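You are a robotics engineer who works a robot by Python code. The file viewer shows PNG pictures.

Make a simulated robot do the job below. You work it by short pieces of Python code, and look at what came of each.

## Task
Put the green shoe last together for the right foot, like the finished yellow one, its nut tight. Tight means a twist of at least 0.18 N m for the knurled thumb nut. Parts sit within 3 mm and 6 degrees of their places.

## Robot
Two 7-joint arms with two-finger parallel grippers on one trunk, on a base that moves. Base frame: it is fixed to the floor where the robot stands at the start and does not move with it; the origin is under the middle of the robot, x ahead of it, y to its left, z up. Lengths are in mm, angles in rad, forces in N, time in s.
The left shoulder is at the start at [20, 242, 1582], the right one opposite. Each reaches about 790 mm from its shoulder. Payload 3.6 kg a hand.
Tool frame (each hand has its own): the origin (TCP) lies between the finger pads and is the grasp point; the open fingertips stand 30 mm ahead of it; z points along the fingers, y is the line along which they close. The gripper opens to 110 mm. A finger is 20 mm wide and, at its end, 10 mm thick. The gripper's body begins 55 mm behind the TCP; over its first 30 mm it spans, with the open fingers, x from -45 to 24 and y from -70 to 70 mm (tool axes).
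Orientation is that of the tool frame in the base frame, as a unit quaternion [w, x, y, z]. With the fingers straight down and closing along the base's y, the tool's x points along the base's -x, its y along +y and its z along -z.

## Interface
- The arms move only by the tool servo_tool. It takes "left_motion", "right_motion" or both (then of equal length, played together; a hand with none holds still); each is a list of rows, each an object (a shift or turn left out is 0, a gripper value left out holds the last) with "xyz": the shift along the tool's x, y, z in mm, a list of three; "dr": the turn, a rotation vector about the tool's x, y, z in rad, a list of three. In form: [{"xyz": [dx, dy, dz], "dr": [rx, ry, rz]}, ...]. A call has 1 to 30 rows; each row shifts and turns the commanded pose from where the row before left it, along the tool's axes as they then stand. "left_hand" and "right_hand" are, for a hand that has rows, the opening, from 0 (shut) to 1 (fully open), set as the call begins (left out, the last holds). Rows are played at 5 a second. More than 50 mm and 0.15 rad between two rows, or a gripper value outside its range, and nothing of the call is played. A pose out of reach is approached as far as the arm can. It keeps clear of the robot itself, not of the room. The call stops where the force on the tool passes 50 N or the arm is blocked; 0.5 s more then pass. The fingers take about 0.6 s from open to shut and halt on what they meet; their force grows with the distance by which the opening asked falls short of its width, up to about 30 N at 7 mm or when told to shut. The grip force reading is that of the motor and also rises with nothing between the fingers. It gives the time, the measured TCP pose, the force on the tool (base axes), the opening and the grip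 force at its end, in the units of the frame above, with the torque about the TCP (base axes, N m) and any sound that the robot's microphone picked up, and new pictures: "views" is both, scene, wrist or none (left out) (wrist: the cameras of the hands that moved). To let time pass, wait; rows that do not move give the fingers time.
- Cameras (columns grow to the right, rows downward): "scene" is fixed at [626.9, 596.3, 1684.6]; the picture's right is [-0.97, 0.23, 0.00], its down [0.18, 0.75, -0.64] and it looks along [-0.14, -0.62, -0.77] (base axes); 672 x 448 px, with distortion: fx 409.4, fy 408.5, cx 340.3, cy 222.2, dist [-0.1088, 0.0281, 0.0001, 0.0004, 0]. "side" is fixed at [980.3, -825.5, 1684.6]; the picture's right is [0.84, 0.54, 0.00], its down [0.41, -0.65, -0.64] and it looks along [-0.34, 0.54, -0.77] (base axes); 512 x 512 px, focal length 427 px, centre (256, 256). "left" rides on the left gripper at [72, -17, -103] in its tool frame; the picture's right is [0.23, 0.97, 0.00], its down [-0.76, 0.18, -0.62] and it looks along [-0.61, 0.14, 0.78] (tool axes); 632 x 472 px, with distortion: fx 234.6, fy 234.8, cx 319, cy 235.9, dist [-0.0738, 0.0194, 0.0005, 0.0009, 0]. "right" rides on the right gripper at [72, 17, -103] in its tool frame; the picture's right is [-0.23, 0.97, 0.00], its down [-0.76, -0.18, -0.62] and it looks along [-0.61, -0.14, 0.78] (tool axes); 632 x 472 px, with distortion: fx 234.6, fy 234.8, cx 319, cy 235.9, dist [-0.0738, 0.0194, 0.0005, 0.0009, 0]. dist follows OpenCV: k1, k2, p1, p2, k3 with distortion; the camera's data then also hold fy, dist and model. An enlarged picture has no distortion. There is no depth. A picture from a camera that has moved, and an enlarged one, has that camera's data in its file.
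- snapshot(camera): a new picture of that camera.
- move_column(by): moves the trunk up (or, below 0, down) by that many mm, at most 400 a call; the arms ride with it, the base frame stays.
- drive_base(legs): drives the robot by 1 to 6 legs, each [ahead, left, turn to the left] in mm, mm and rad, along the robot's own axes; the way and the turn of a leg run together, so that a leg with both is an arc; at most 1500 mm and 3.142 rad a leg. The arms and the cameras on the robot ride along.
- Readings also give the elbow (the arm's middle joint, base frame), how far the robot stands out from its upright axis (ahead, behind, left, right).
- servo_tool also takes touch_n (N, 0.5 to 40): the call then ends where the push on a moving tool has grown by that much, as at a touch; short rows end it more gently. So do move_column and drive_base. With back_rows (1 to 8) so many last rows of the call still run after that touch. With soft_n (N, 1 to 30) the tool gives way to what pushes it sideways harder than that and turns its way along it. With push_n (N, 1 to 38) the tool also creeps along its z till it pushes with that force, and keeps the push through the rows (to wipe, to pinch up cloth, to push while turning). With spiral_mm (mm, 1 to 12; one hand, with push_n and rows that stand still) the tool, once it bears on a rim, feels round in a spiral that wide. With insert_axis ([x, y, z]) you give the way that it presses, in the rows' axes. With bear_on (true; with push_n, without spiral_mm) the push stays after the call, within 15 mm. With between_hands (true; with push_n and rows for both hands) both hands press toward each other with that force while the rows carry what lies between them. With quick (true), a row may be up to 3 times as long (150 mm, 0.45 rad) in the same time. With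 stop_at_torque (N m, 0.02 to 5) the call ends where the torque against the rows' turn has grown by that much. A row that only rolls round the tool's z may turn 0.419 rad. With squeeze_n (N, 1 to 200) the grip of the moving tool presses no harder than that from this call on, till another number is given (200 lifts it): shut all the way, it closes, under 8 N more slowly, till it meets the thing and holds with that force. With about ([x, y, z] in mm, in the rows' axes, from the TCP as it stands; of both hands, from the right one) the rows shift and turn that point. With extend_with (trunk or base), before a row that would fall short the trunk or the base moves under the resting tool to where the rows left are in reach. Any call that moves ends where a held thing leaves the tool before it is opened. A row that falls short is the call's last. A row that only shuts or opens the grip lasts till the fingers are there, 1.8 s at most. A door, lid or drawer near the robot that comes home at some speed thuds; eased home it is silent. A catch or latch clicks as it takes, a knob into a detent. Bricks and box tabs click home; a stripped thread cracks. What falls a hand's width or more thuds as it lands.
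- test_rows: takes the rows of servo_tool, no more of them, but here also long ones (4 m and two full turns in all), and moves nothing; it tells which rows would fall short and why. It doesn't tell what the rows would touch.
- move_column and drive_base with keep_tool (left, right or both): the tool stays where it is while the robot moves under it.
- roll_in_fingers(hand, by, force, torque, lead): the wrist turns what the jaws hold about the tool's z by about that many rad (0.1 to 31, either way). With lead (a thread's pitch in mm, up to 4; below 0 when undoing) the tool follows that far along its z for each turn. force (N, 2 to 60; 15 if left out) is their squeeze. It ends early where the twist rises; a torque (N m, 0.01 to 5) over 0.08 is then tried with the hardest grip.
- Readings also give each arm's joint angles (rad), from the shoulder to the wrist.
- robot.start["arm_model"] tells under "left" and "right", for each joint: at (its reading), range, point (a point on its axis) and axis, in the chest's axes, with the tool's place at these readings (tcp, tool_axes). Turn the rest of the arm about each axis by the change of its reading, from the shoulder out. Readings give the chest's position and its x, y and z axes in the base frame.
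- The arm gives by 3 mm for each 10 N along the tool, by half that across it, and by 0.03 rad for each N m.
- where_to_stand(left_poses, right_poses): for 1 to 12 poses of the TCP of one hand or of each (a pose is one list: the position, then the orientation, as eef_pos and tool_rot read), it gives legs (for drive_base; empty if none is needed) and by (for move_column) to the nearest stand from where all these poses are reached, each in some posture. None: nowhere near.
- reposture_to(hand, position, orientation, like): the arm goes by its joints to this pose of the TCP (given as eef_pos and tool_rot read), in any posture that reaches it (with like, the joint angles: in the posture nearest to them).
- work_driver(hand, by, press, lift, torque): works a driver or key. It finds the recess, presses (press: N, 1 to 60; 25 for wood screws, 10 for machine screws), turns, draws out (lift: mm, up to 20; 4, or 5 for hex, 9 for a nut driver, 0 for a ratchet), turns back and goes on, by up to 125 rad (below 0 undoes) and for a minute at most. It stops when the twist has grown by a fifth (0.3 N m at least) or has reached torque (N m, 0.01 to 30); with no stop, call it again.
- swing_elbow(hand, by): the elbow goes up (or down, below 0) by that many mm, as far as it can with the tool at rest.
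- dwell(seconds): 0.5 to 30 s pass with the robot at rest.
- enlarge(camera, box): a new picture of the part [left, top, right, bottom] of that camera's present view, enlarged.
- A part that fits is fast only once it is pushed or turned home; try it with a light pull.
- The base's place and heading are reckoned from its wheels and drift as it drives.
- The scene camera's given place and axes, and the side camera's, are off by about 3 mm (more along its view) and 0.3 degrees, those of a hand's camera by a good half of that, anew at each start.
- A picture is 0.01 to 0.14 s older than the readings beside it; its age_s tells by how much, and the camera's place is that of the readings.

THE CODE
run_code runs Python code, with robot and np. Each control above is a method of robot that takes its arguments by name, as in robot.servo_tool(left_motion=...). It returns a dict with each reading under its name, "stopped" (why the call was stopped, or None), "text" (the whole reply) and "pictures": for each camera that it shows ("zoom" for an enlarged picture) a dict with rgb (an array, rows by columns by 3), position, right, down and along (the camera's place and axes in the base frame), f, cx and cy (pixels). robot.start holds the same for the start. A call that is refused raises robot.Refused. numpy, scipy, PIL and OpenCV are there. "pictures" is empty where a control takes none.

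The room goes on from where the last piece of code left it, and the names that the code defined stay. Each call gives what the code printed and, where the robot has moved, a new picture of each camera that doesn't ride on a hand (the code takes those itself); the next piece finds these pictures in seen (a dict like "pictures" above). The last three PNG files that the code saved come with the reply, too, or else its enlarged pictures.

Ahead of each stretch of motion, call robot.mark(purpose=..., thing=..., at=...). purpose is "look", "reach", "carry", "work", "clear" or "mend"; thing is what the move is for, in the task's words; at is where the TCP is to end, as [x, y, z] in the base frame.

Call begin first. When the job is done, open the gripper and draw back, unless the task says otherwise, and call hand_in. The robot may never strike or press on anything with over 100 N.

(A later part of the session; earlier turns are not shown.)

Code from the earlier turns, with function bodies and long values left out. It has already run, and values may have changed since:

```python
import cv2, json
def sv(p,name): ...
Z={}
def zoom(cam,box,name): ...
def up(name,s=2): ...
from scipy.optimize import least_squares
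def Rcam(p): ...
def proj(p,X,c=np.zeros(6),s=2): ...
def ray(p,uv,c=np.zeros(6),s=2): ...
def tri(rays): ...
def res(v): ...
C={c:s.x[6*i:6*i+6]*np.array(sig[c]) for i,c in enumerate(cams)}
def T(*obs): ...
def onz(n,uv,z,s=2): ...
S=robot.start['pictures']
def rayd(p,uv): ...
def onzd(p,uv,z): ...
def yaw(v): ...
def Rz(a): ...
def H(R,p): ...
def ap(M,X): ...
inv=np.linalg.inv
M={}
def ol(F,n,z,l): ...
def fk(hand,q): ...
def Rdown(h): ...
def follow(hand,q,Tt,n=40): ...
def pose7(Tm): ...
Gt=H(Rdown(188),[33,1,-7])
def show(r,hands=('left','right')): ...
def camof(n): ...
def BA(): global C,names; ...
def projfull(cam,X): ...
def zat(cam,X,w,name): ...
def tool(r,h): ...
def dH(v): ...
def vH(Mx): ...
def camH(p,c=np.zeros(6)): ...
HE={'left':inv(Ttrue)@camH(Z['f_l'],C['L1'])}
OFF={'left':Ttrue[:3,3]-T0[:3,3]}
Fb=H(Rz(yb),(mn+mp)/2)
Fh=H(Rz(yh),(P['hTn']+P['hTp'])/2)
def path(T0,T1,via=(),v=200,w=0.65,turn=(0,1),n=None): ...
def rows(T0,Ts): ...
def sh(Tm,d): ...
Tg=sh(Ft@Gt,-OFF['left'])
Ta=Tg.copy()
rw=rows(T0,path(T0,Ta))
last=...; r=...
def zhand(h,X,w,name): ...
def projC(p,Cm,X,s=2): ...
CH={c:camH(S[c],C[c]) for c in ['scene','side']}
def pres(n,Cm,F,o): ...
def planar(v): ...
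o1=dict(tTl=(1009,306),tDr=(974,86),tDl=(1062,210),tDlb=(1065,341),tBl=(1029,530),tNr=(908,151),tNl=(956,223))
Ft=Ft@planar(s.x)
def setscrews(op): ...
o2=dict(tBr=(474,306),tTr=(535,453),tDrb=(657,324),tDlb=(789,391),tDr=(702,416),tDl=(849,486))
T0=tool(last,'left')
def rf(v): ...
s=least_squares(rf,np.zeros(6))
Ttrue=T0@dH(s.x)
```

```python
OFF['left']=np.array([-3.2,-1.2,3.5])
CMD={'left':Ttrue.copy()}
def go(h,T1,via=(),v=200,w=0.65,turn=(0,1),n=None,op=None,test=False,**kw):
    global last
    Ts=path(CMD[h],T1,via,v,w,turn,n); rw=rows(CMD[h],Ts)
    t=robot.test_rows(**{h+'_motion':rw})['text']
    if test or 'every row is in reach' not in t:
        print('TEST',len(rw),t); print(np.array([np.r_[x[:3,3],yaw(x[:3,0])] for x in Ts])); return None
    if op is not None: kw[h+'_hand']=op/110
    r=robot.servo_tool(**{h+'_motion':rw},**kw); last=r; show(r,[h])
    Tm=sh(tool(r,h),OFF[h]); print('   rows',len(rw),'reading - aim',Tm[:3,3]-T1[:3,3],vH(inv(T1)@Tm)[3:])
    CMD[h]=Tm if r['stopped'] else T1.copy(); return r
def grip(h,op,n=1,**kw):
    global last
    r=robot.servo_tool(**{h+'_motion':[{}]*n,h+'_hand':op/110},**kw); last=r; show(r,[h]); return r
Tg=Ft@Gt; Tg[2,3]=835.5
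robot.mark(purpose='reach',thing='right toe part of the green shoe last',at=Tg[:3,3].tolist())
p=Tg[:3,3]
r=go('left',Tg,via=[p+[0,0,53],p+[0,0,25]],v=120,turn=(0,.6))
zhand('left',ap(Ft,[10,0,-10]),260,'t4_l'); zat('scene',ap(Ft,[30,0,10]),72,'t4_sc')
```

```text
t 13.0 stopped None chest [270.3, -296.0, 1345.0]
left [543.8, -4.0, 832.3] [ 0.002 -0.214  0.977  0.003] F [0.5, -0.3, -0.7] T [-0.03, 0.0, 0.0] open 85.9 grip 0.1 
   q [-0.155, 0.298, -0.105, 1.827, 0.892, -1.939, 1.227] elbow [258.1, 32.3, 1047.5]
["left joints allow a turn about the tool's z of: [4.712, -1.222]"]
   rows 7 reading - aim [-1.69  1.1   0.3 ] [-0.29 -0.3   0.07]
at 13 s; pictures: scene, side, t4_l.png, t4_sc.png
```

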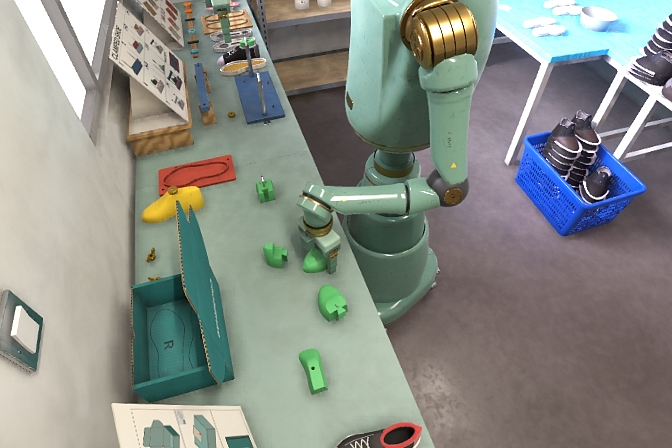

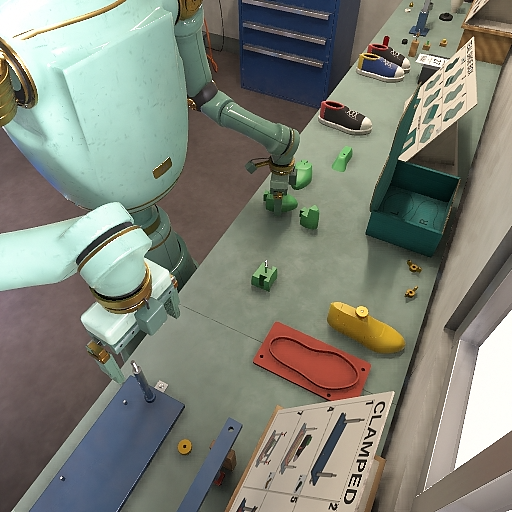

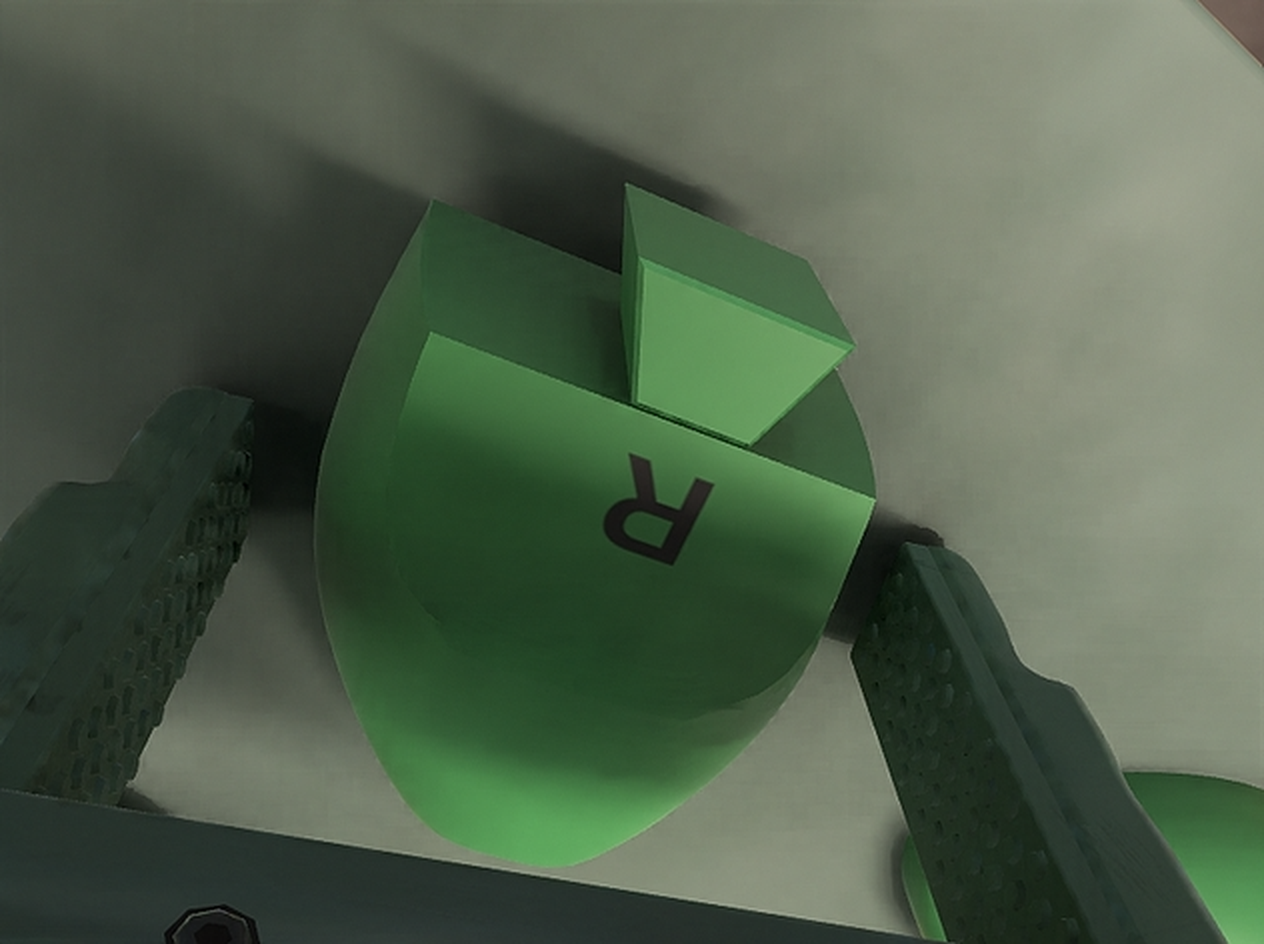

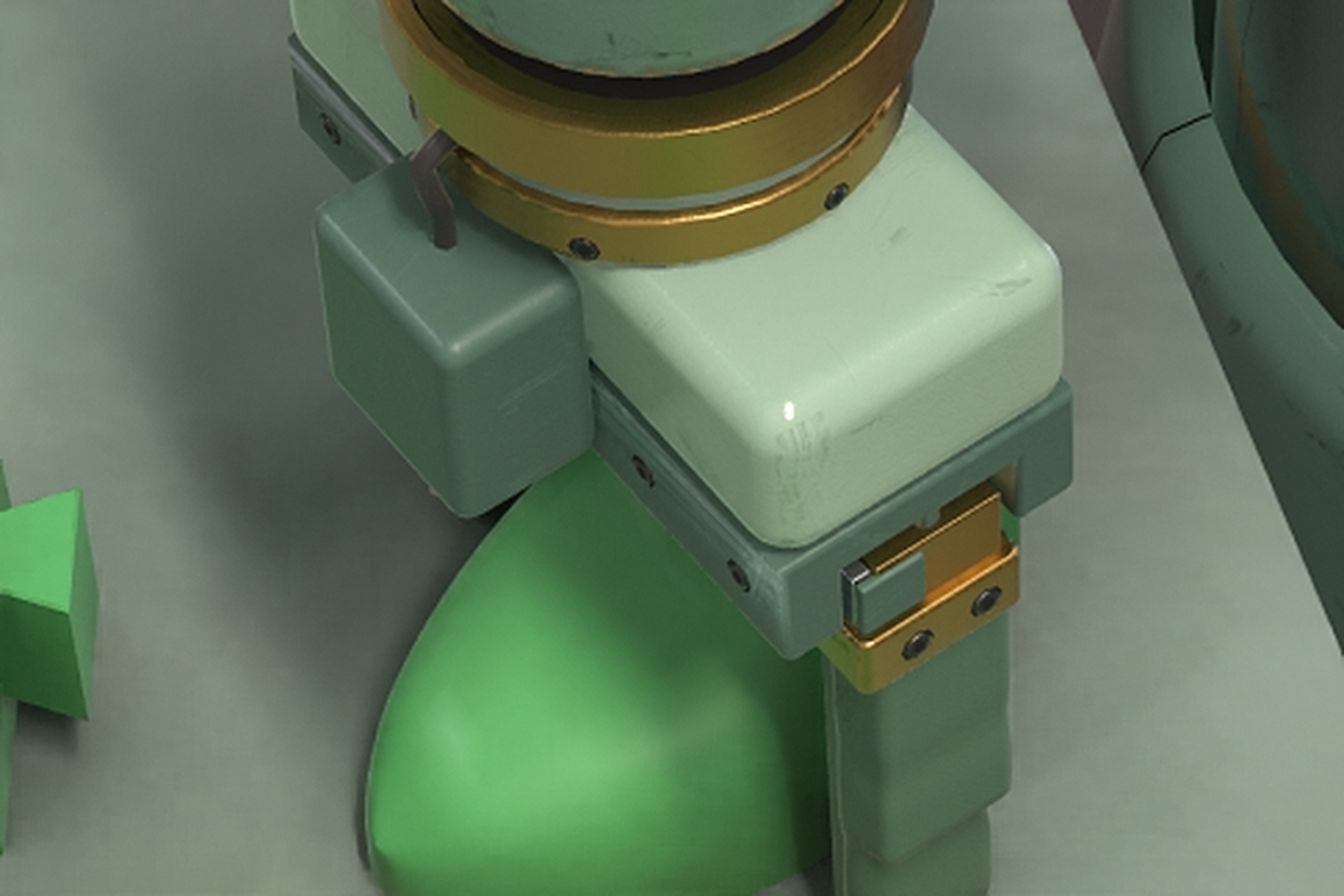

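```python
o2=dict(tBr=(432,199),tTr=(430,332),tTl=(876,500),tDrb=(626,183),tDlb=(807,258),tDr=(640,256),tDl=(855,346))
s=least_squares(lambda v:np.r_[pres('t4_l',Tg@dH(v)@HE['left'],Ft,o2),pres('t4_sc',CH['scene'],Tg@dH(v),dict(s1=(917,645),s2=(985,601)))],np.zeros(6)); print(s.fun,vH(dH(s.x)))
robot.mark(purpose='reach',thing='right toe part of the green shoe last',at=Tg[:3,3].tolist())
grip('left',0)
zhand('left',ap(Ft,[5,0,-10]),180,'t5_l')
```

```text
[ 0.13  0.39  0.12 -0.38 -0.19 -1.33 -0.17 -1.29 -0.59  0.86 -0.2   1.27  1.03  0.3  -0.28 -0.22  0.52  0.53] [-0.1   0.47 -0.95 -0.35 -0.15  0.15]
t 14.0 stopped None chest [270.3, -296.1, 1345.0]
left [544.3, -4.0, 832.2] [ 0.001 -0.215  0.977  0.003] F [-0.4, 0.1, -0.4] T [0.01, -0.04, 0.01] open 64.9 grip 29.9 
   q [-0.154, 0.298, -0.105, 1.826, 0.894, -1.937, 1.225] elbow [258.1, 32.3, 1047.5]
["left joints allow a turn about the tool's z of: [4.712, -1.222]"]
at 14 s; pictures: scene, side, t5_l.png
```

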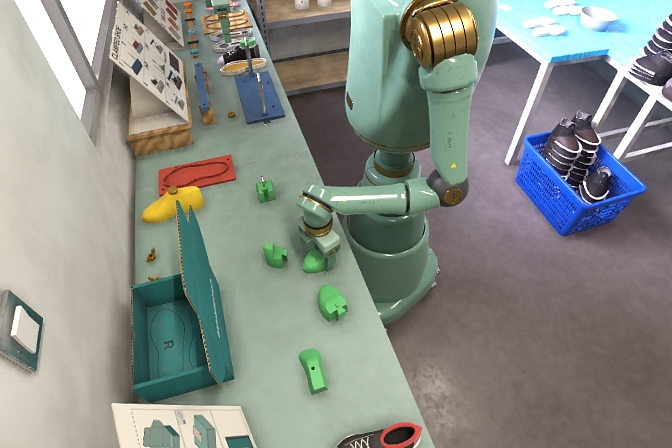

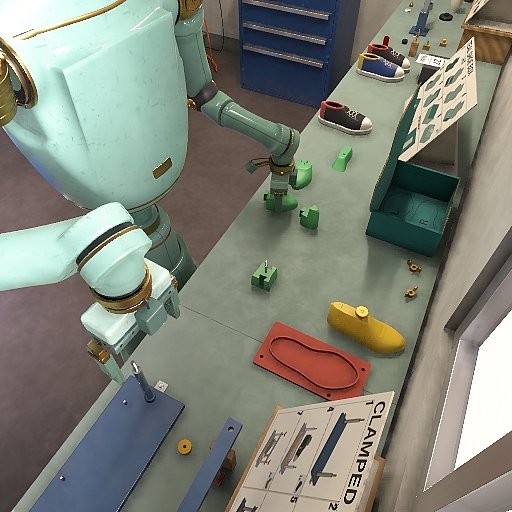

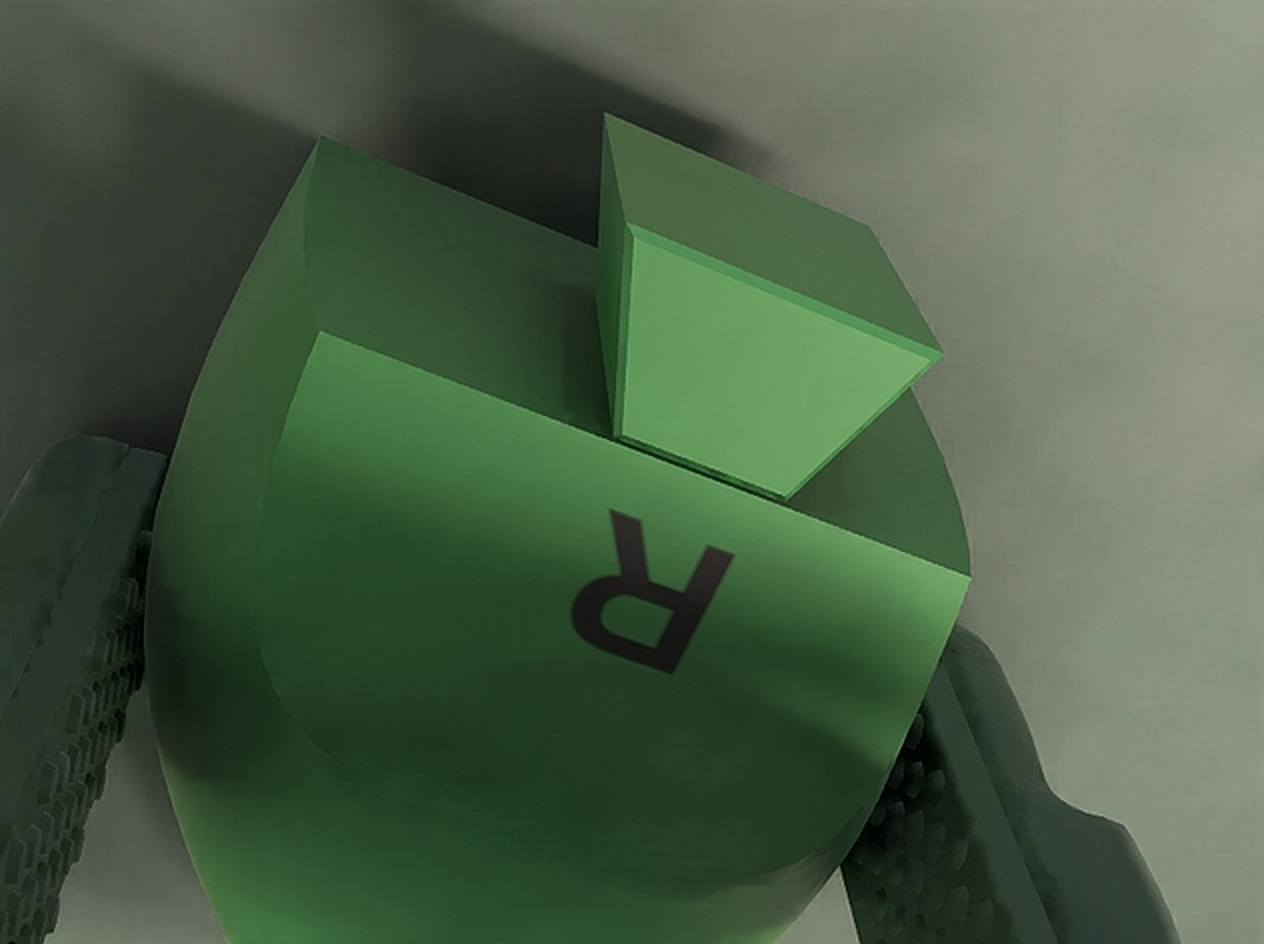

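```python
o2=dict(tBr=(319,136),tTr=(320,331),tTl=(971,577),tDrb=(605,112),tDlb=(870,224),tDr=(627,221),tDl=(944,353))
G0=inv(Gt)
s=least_squares(lambda v:pres('t5_l',HE['left'],G0@dH(v),o2),np.zeros(6)); print(s.fun,vH(dH(s.x))); INH=G0@dH(s.x)
print(vH(CMD['left']@INH))
toe_ol=np.array([[0,24],[11,28],[23,32],[33,34],[43,35],[52,33],[61,31],[70,27],[82,20],[90,8],[84,-2],[74,-14],[62,-22],[51,-28],[40,-31],[30,-33],[20,-32],[10,-30],[0,-28],[0,-14],[0,0],[0,12]])
toe_pts=np.r_[np.c_[toe_ol,-40*np.ones(len(toe_ol))],[[-12,10,-26],[-12,0,-26],[-12,-10,-26]]]
def boxd(X,F,lo,hi):
    q=ap(inv(F),X); return np.linalg.norm(np.maximum(np.maximum(np.array(lo)-q,q-np.array(hi)),0),axis=1).min()
Th=Fb@H(np.eye(3),[25.2+3.5,0,31])@inv(INH)
p0=CMD['left'][:3,3]; p1=Th[:3,3]
via=[p0+[0,0,45],[560,-220,895],[620,-345,890],p1+[0,-8,12]]
for x in path(CMD['left'],Th,via,turn=(.08,.92)):
    X=ap(x@INH,toe_pts); print(x[:3,3],round(yaw(x[:3,0])),'heel',round(boxd(X,Fh,[-48,-24,-40],[13,22,28])),'block',round(boxd(X,Fb,[-25,-29,-40],[24.75,24,0]),1),'stud',round(boxd(X,Fb,[-3,-3,0],[3,3,42])))
go('left',Th,via,turn=(.08,.92),test=True)
```

```text
[ 0.62  0.39 -0.78 -0.51  0.5  -0.39 -0.1  -1.03 -0.79  0.44  0.53  1.    0.02  0.04] [-0.26  0.5  -1.19 -0.17  0.1   0.12]
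[510.59 -16.38 841.31  -0.18   0.08  16.9 ]
[542.5   -8.86 848.51] -155 heel 37 block 218.3 stud 249
[544.12 -28.4  868.62] -157 heel 30 block 199.6 stud 229
[546.79 -60.61 880.48] -164 heel 18 block 169.6 stud 199
[549.   -87.26 885.24] -171 heel 33 block 143.6 stud 173
[ 550.95 -110.77  887.58] -178 heel 55 block 121.0 stud 151
[ 552.95 -132.43  889.  ] 175 heel 74 block 98.5 stud 128
[ 555.37 -152.9   890.19] 168 heel 93 block 76.8 stud 107
[ 558.26 -172.65  891.19] 161 heel 111 block 55.8 stud 85
[ 561.71 -192.01  892.01] 154 heel 128 block 35.1 stud 63
[ 565.83 -211.25  892.63] 147 heel 144 block 20.5 stud 46
[ 570.81 -230.6   893.02] 140 heel 157 block 18.6 stud 37
[ 576.94 -250.31  893.14] 133 heel 173 block 18.4 stud 34
[ 584.68 -270.68  892.88] 125 heel 190 block 17.0 stud 31
[ 594.76 -292.12  892.08] 118 heel 206 block 15.7 stud 29
[ 608.23 -315.66  890.62] 111 heel 225 block 14.3 stud 29
[ 631.74 -340.12  886.81] 104 heel 243 block 14.7 stud 28
[ 657.47 -337.06  877.35] 103 heel 237 block 10.2 stud 20
[ 662.41 -330.44  867.32] 103 heel 230 block 3.9 stud 14
TEST 18 every row is in reach
[[ 542.5    -8.86  848.51 -155.22]
 [ 544.12  -28.4   868.62 -156.53]
 [ 546.79  -60.61  880.48 -163.53]
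 [ 549.    -87.26  885.24 -170.63]
 [ 550.95 -110.77  887.58 -177.73]
 [ 552.95 -132.43  889.    175.17]
 [ 555.37 -152.9   890.19  168.07]
 [ 558.26 -172.65  891.19  160.97]
 [ 561.71 -192.01  892.01  153.86]
 [ 565.83 -211.25  892.63  146.76]
 [ 570.81 -230.6   893.02  139.66]
 [ 576.94 -250.31  893.14  132.56]
 [ 584.68 -270.68  892.88  125.46]
 [ 594.76 -292.12  892.08  118.36]
 [ 608.23 -315.66  890.62  111.26]
 [ 631.74 -340.12  886.81  104.25]
 [ 657.47 -337.06  877.35  102.95]
 [ 662.41 -330.44  867.32  102.95]]
at 14 s; pictures: scene, side
```

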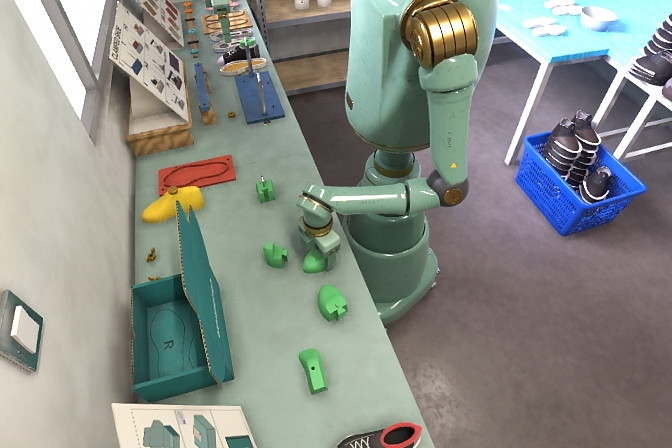

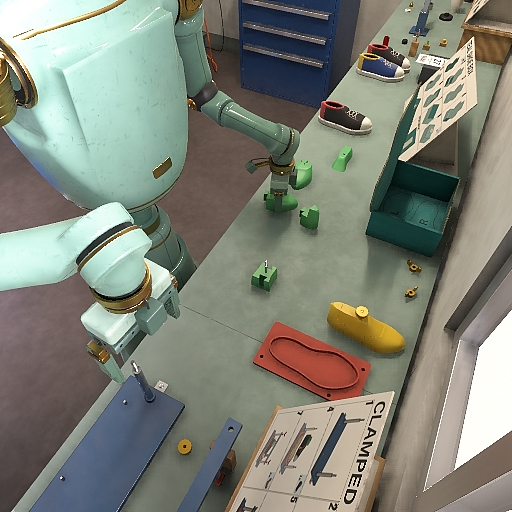

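```python
Th=Fb@H(np.eye(3),[25.2+4,0,32])@inv(INH); p1=Th[:3,3]
via=[p0+[-4,0,50],[550,-220,895],[615,-348,890],p1+[0,-6,12]]
robot.mark(purpose='carry',thing='right toe part of the green shoe last',at=(Fb@H(np.eye(3),[25.2,0,0])@inv(INH))[:3,3].tolist())
go('left',Th,via,turn=(.08,.92),v=170)
zhand('left',ap(Fb,[12,0,10]),240,'t6_l'); zat('scene',ap(Fb,[15,0,5]),66,'t6_sc'); zat('side',ap(Fb,[35,0,5]),70,'t6_si')
```

```text
t 18.4 stopped None chest [270.5, -296.3, 1345.4]
left [666.2, -328.9, 863.6] [0.    0.624 0.782 0.001] F [-0.3, 0.1, -0.6] T [0.01, 0.02, -0.02] open 64.9 grip 29.8 
   q [0.618, -0.141, -0.934, 1.042, 0.953, -1.831, 0.086] elbow [469.8, -122.8, 1099.1]
["left joints allow a turn about the tool's z of: [3.142, -0.873]"]
   rows 19 reading - aim [ 0.54  0.84 -1.22] [0.06 0.2  0.12]
at 18 s; pictures: scene, side, t6_l.png, t6_sc.png, t6_si.png
```

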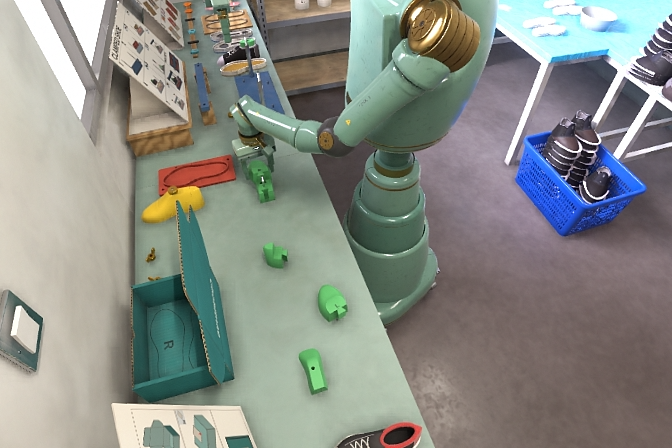

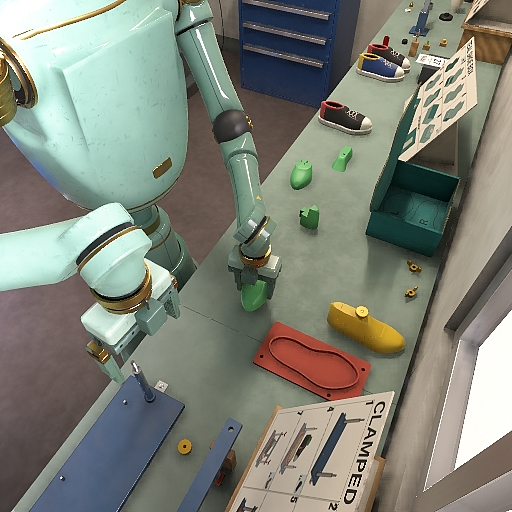

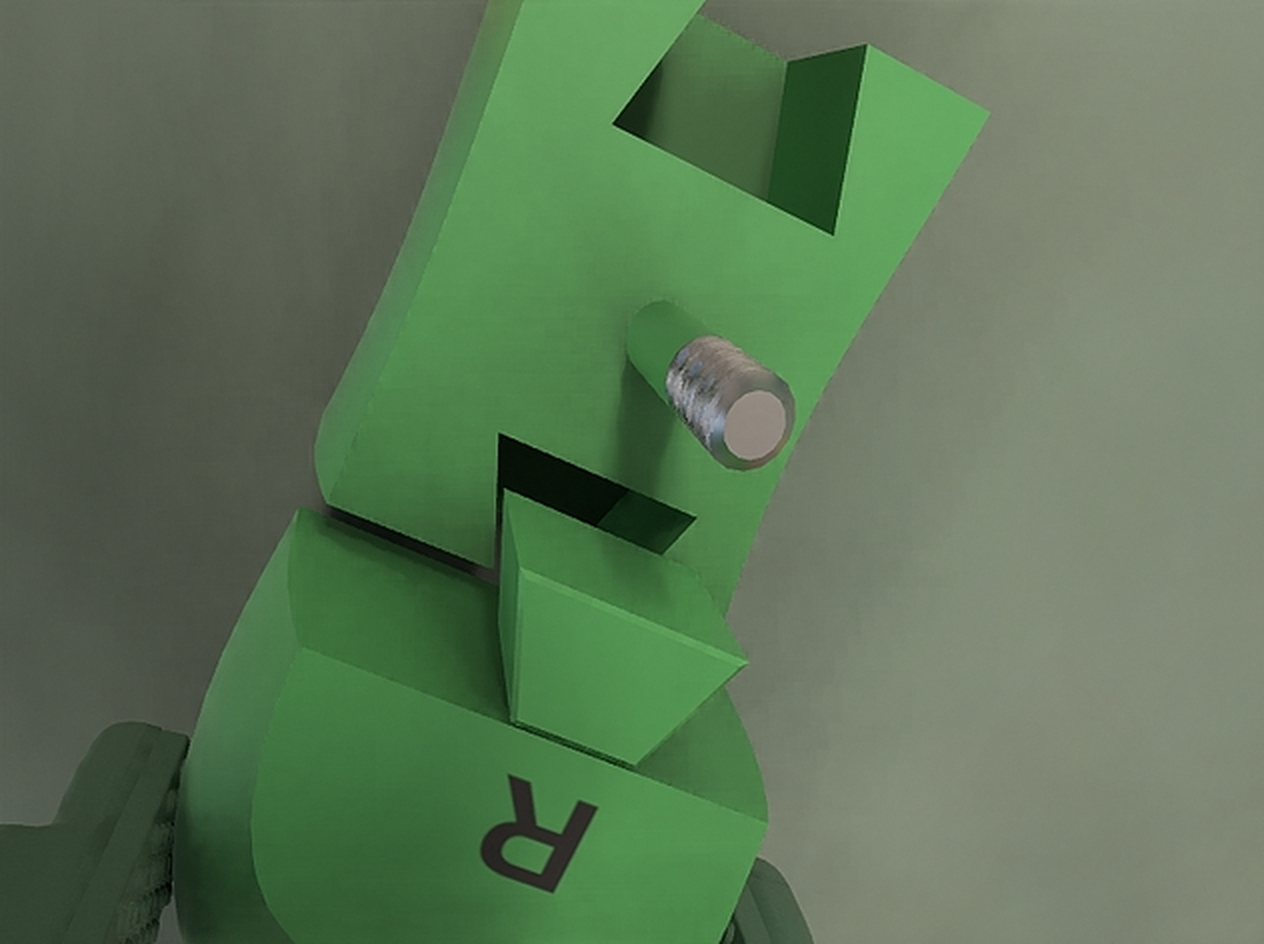

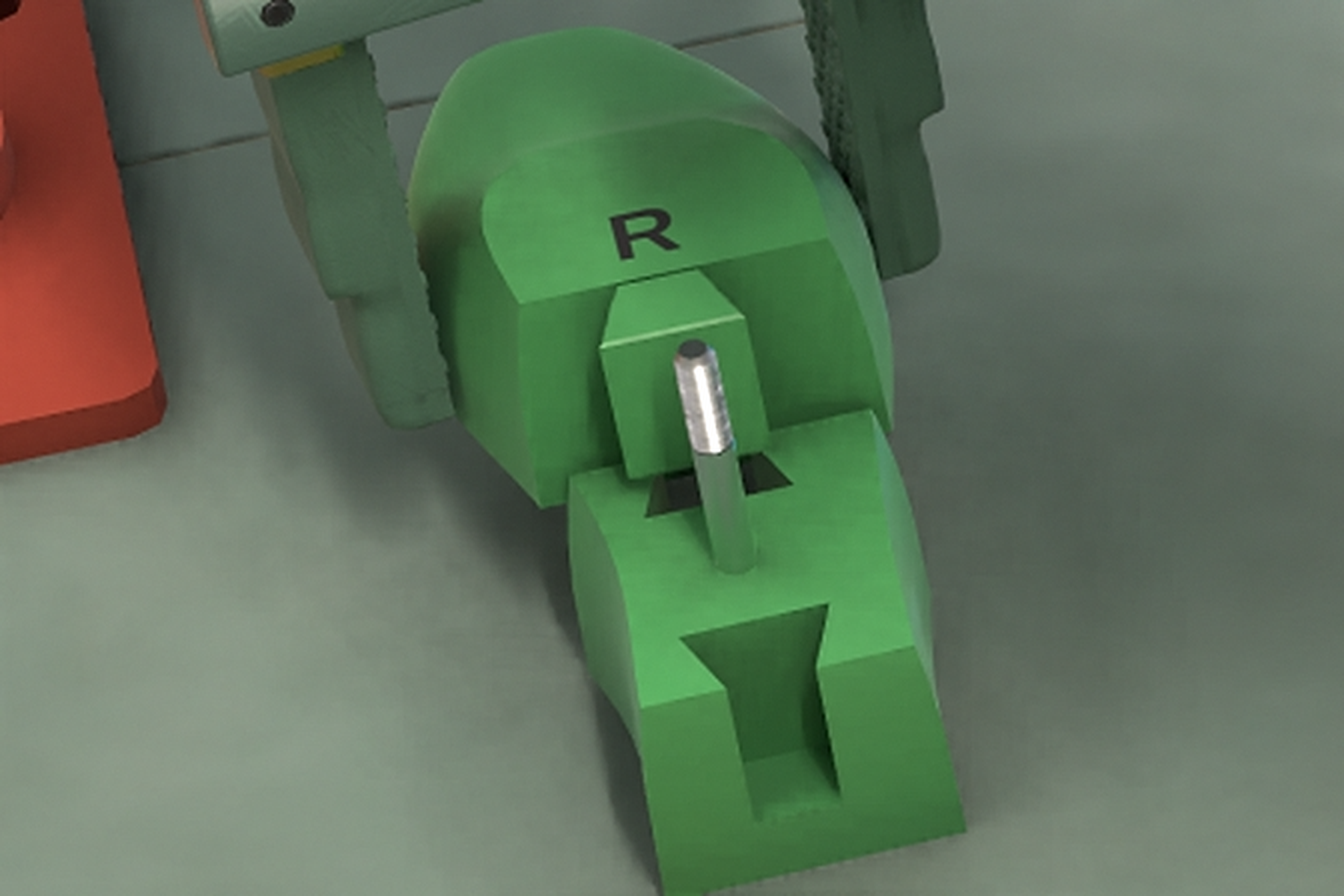

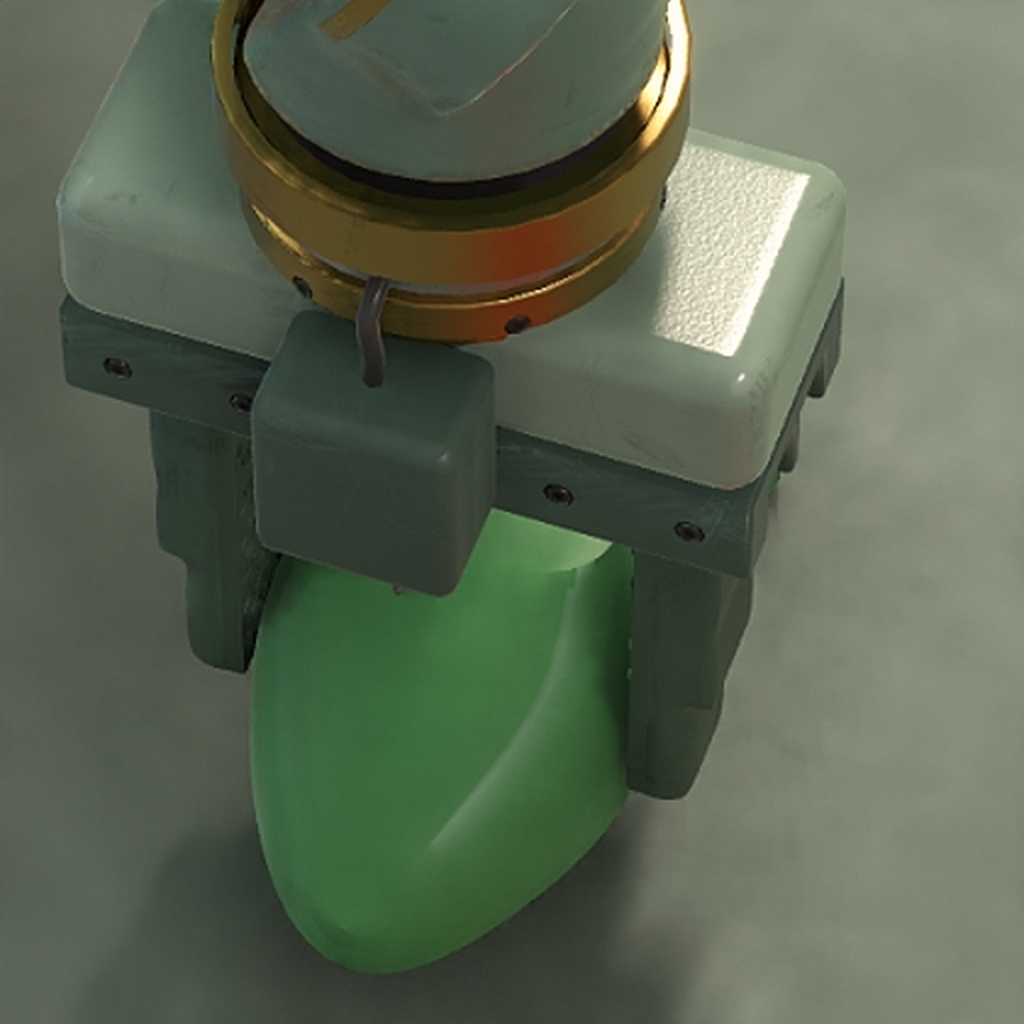

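```python
for k,v in dict(Ina=(12.68,-10.93,0),Inb=(12.68,10.93,0),Ipa=(-12.68,-10.93,0),Ipb=(-12.68,10.93,0),Mna=(24.75,-6.52,0),Mnb=(24.75,6.52,0),Mpa=(-24.75,-6.52,0),Mpb=(-24.75,6.52,0),
   Tna=(24.75,-24.88,0),Tnb=(24.75,19.65,0),Tpa=(-24.75,-20.81,0),Tpb=(-24.75,18.8,0),stud=(0,0,42),
   tDl=(-12.2,10.44,-.55),tDr=(-12.2,-10.44,-.55),tDlb=(-12.2,10.44,-26),tDrb=(-12.2,-10.44,-26),tTl=(0,19.7,0),tTr=(0,-24.94,0),
   hDn=(12.22,10.44,-.55),hDp=(12.22,-10.44,-.55),hDnb=(12.22,10.44,-26),hDpb=(12.22,-10.44,-26),hTn=(0,18.75,0),hTp=(0,-20.72,0)).items(): M[k]=np.array(v,float)
def joint(F0,Cm0,hand_obs,fixed_obs):
    """hand_obs: list of (pic, frame or None for held part, obs); fixed_obs: list of (pic,cam,obs)"""
    def rf(v):
        F=F0@dH(v[:6]); Cm=Cm0@dH(v[6:])
        return np.concatenate([pres(n,Cm,F if Fx is None else Fx,o) for n,Fx,o in hand_obs]+[pres(n,CH[c],F,o) for n,c,o in fixed_obs])
    s=least_squares(rf,np.zeros(12),loss='soft_l1',f_scale=1.5,x_scale=[1,1,1,.01,.01,.01]*2); print('res',s.fun.round(1))
    sd=np.sqrt(np.diag(inv(s.jac.T@s.jac)))[:6]; print('sd',sd[:3],np.degrees(sd[3:]))
    return F0@dH(s.x[:6]),Cm0@dH(s.x[6:])
print('block check',pres('t6_sc',CH['scene'],Fb,dict(Tnb=(570,477),Inb=(645,517),Ina=(793,484),Tna=(872,409),Ipb=(680,637),Ipa=(828,603),Tpa=(914,645),Tpb=(641,707),stud=(693,349))))
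ob=dict(Ipa=(612,124),Ipb=(834,235),Mpb=(868,43),Tpb=(991,112),Ina=(499,433),Inb=(697,517),Mna=(493,569),Tna=(327,503),stud=(755.5,425.5))
ot=dict(tBr=(298,508),tTr=(299,646),tTl=(768,824),tDrb=(504,488),tDlb=(695,569),tDr=(520,567),tDl=(749,662))
os_=dict(tTl=(519,304),tTr=(829,238),tDl=(600,348),tDr=(745,317),tDlb=(628,479),tBl=(541,508))
F,Cm=joint(Th@INH,Th@HE['left'],[('t6_l',Fb,ob),('t6_l',None,ot)],[('t6_sc','scene',os_)])
print('toe in block',vH(inv(Fb)@F)); Ttrue=Cm@inv(HE['left']); print('tool vs aim',vH(inv(Th)@Ttrue),'off',Ttrue[:3,3]-tool(last,'left')[:3,3],'inhand change',vH(inv(INH)@inv(Ttrue)@F))
```

```text
block check [ 0.07  0.12  0.06  2.64  0.88  2.32 -0.78  1.12 -1.37  2.01  1.28  1.81  0.58  1.73 -0.92  2.46 -0.17  1.02]
res [ 1.2 -1.5 -1.1 -1.  -0.2  0.7 -0.4 -0.1  0.1 -0.3 -0.9  0.4  0.7  0.3 -0.4 -0.6 -0.4  0.1  0.3 -0.7 -0.1  0.3  1.   0.3  0.9  1.1  0.1  1.9 -0.
 -0.2 -0.2 -0.3  1.3 -0.6 -0.3 -0.3  0.3  0.9  0.5  0.7  0.8 -1.9  1.6  1.9]
sd [0.08 0.06 0.12] [0.14 0.17 0.14]
toe in block [28.51  1.25 31.41 -0.12  0.12 -0.53]
tool vs aim [ 0.63  1.04  0.82 -0.01  0.29  0.49] off [-2.87 -1.2   3.9 ] inhand change [ 0.04  0.02  0.07 -0.08 -0.17 -0.05]
at 18 s; pictures: none, as the robot has not moved
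```

```python
Ftar=Fb@H(np.eye(3),[25.25,0,27.5])
go('left',Ftar@inv(F)@CMD['left'],n=2)
zhand('left',ap(Fb,[8,0,10]),220,'t7_l'); zat('scene',ap(Fb,[12,0,10]),48,'t7_sc')
```

```text
t 19.1 stopped None chest [270.5, -296.1, 1345.4]
left [663.5, -326.9, 861.1] [0.004 0.62  0.784 0.003] F [0.0, -0.4, -1.5] T [0.02, -0.02, 0.04] open 64.9 grip 30.2 
   q [0.606, -0.127, -0.939, 1.059, 0.941, -1.819, 0.093] elbow [467.0, -115.9, 1094.3]
["left joints allow a turn about the tool's z of: [3.142, -0.873]"]
   rows 2 reading - aim [-0.95 -0.31  0.12] [-0.3   0.11  0.16]
at 19 s; pictures: scene, side, t7_l.png, t7_sc.png
```

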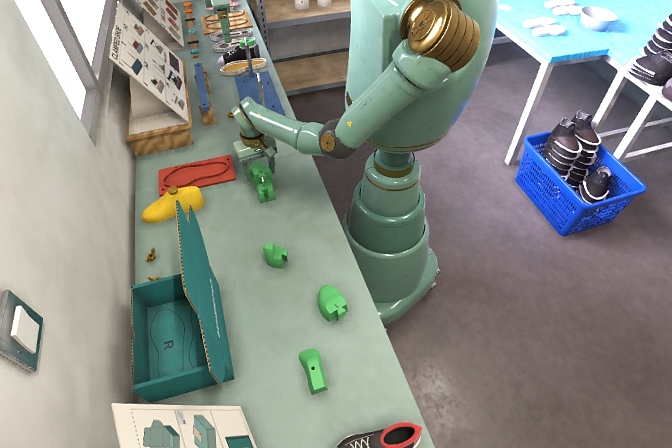

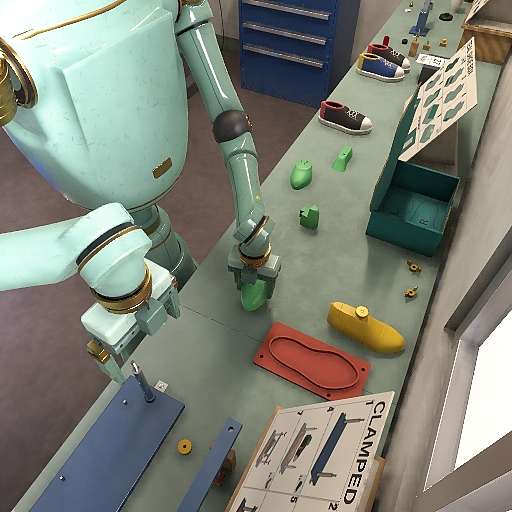

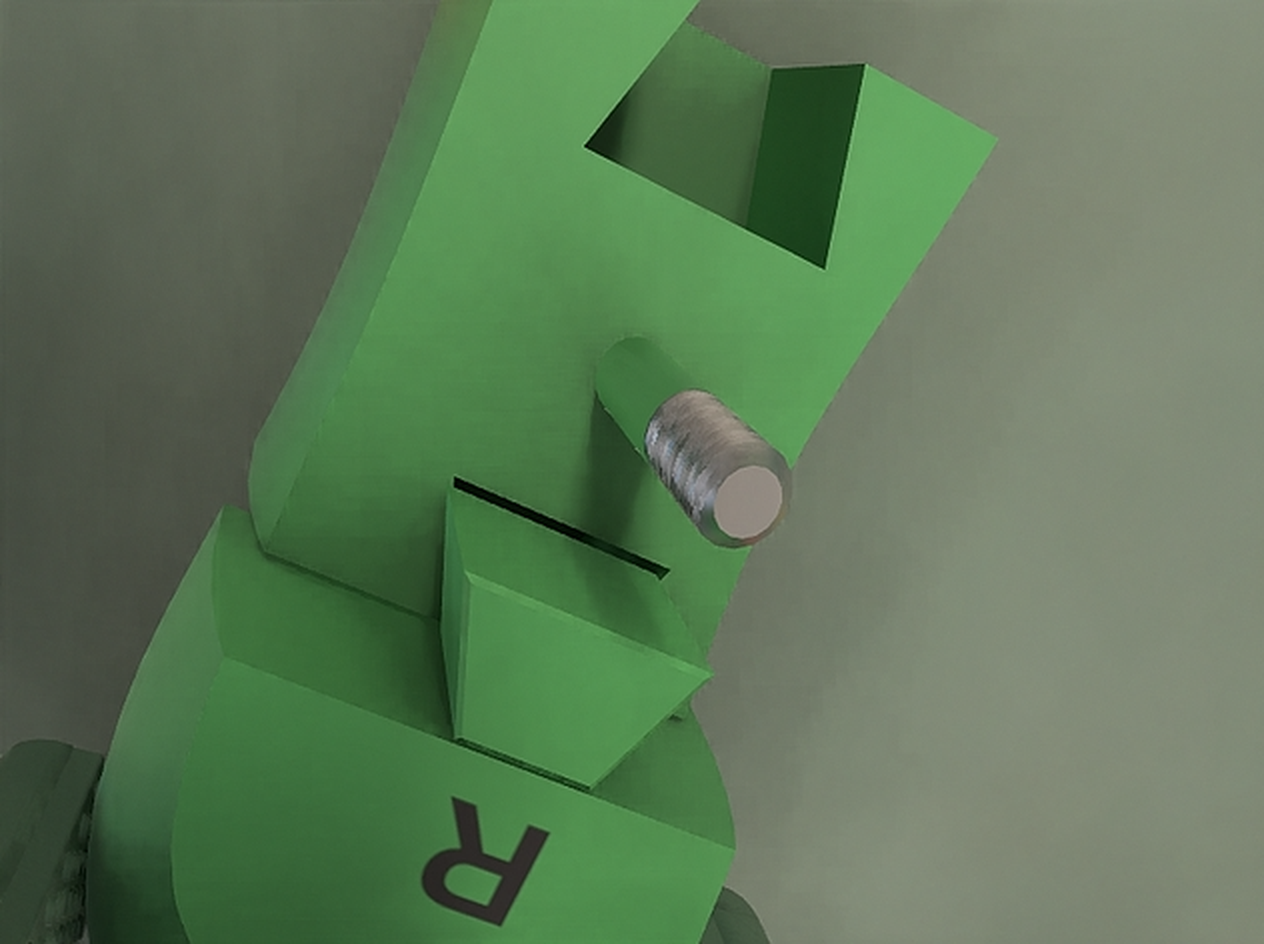

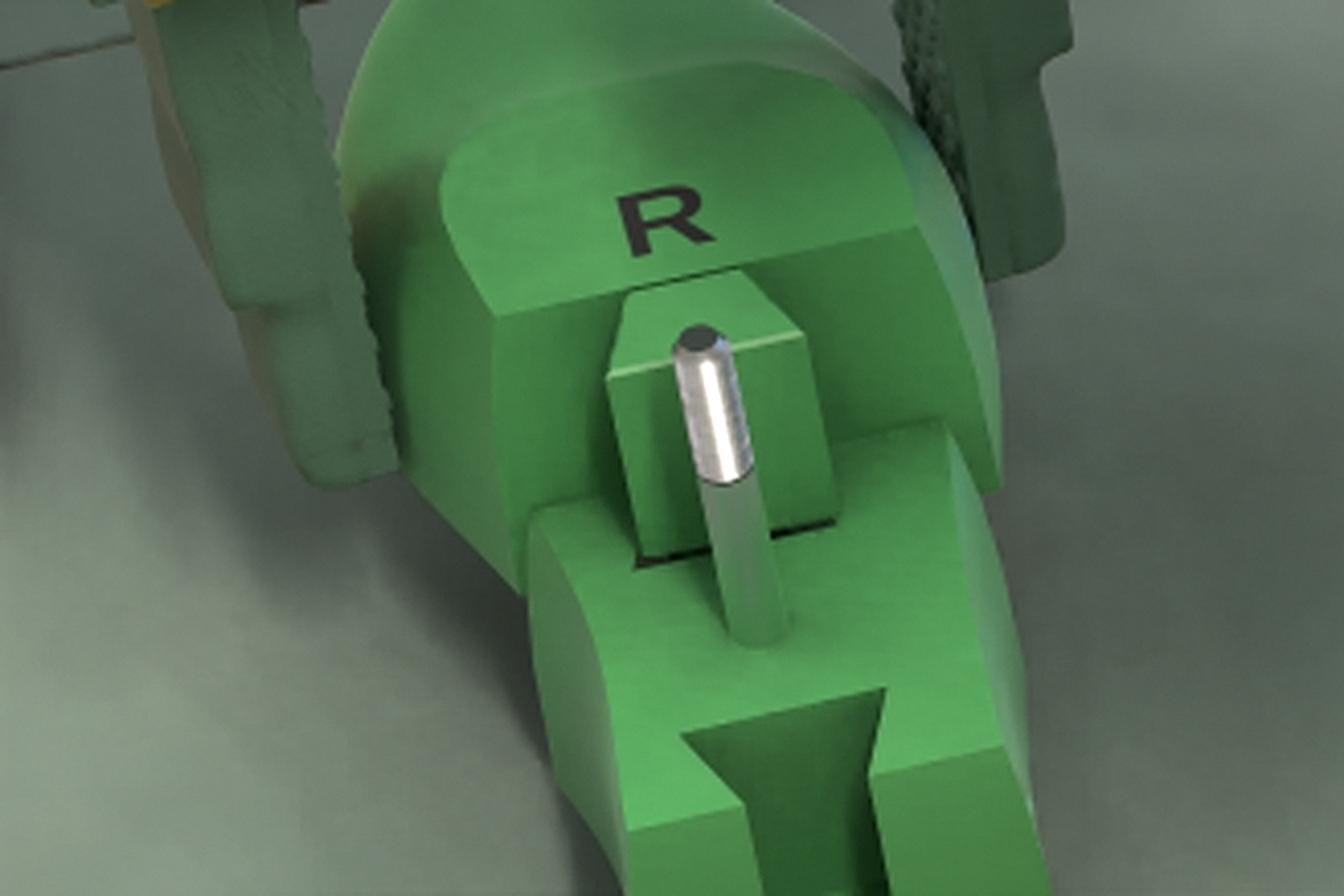

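```python
print('block check',pres('t7_sc',CH['scene'],Fb,dict(Inb=(633,570),Ina=(837,524),Tna=(944,421),Ipb=(681,734),Ipa=(886,687),Tpa=(1003,745),Tpb=(628,831),stud=(699,338))))
ob=dict(Ipa=(584,146),Ipb=(825,269),Mpb=(864,64),Tpb=(998,139),Ina=(454,476),Inb=(670,570),Tna=(264,552),stud=(748,502.5))
ot=dict(tBr=(221,506),tTr=(223,657),tTl=(736,850),tDrb=(446,484),tDlb=(656,573),tDr=(463,570),tDl=(714,674))
os_=dict(tTl=(496,317),tTr=(919,225),tDl=(607,377),tDr=(804,334),tDlb=(644,557),tBr=(1002,488))
F,Cm=joint(Ftar,CMD['left']@HE['left'],[('t7_l',Fb,ob),('t7_l',None,ot)],[('t7_sc','scene',os_)])
print('toe in block',vH(inv(Fb)@F), ap(inv(Fb)@F,[M['tDlb'],M['tDrb']]))
```

```text
block check [-0.12  2.45  0.33  2.67 -0.42  0.98 -2.01  2.43 -0.04  2.45  0.15  2.05 -1.96  2.22 -0.5   1.41]
res [ 0.4 -0.1 -1.7 -1.   0.6  0.2 -0.3 -0.1  0.4  1.9 -0.9  0.2 -0.3 -0.7 -0.  -0.8  1.  -1.9 -0.7  1.   0.2  0.7  1.4  0.3 -0.4  0.1  0.4  0.7 -0.1
 -0.5  0.3  0.1 -0.4  0.4  0.3  1.7  2.1  1.3  0.6 -1.9 -0.  -1.4]
sd [0.07 0.05 0.1 ] [0.12 0.16 0.12]
toe in block [25.42 -1.18 27.62  0.23  0.36  0.1 ] [[ 13.04   9.35   1.74]
 [ 13.08 -11.53   1.65]]
at 19 s; pictures: none, as the robot has not moved
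```

```python
print('tool vs aim',vH(inv(CMD['left'])@Cm@inv(HE['left'])))
go('left',sh(CMD['left'],Fb[:3,:3]@[0,1.0,-0.9]),n=1)
zhand('left',ap(Fb,[8,0,10]),220,'t8_l'); zat('scene',ap(Fb,[12,0,10]),48,'t8_sc')
```

```text
tool vs aim [ 0.62 -0.08  0.86 -0.31  0.35  0.54]
t 19.8 stopped None chest [270.5, -296.1, 1345.4]
left [663.4, -326.2, 858.8] [0.003 0.62  0.784 0.003] F [-0.3, -0.2, -1.1] T [0.03, 0.01, 0.01] open 64.9 grip 29.7 
   q [0.607, -0.129, -0.939, 1.049, 0.939, -1.808, 0.086] elbow [466.4, -114.7, 1096.1]
["left joints allow a turn about the tool's z of: [3.142, -0.873]"]
   rows 1 reading - aim [-2.05  0.3  -1.28] [-0.23  0.21  0.16]
at 20 s; pictures: scene, side, t8_l.png, t8_sc.png
```

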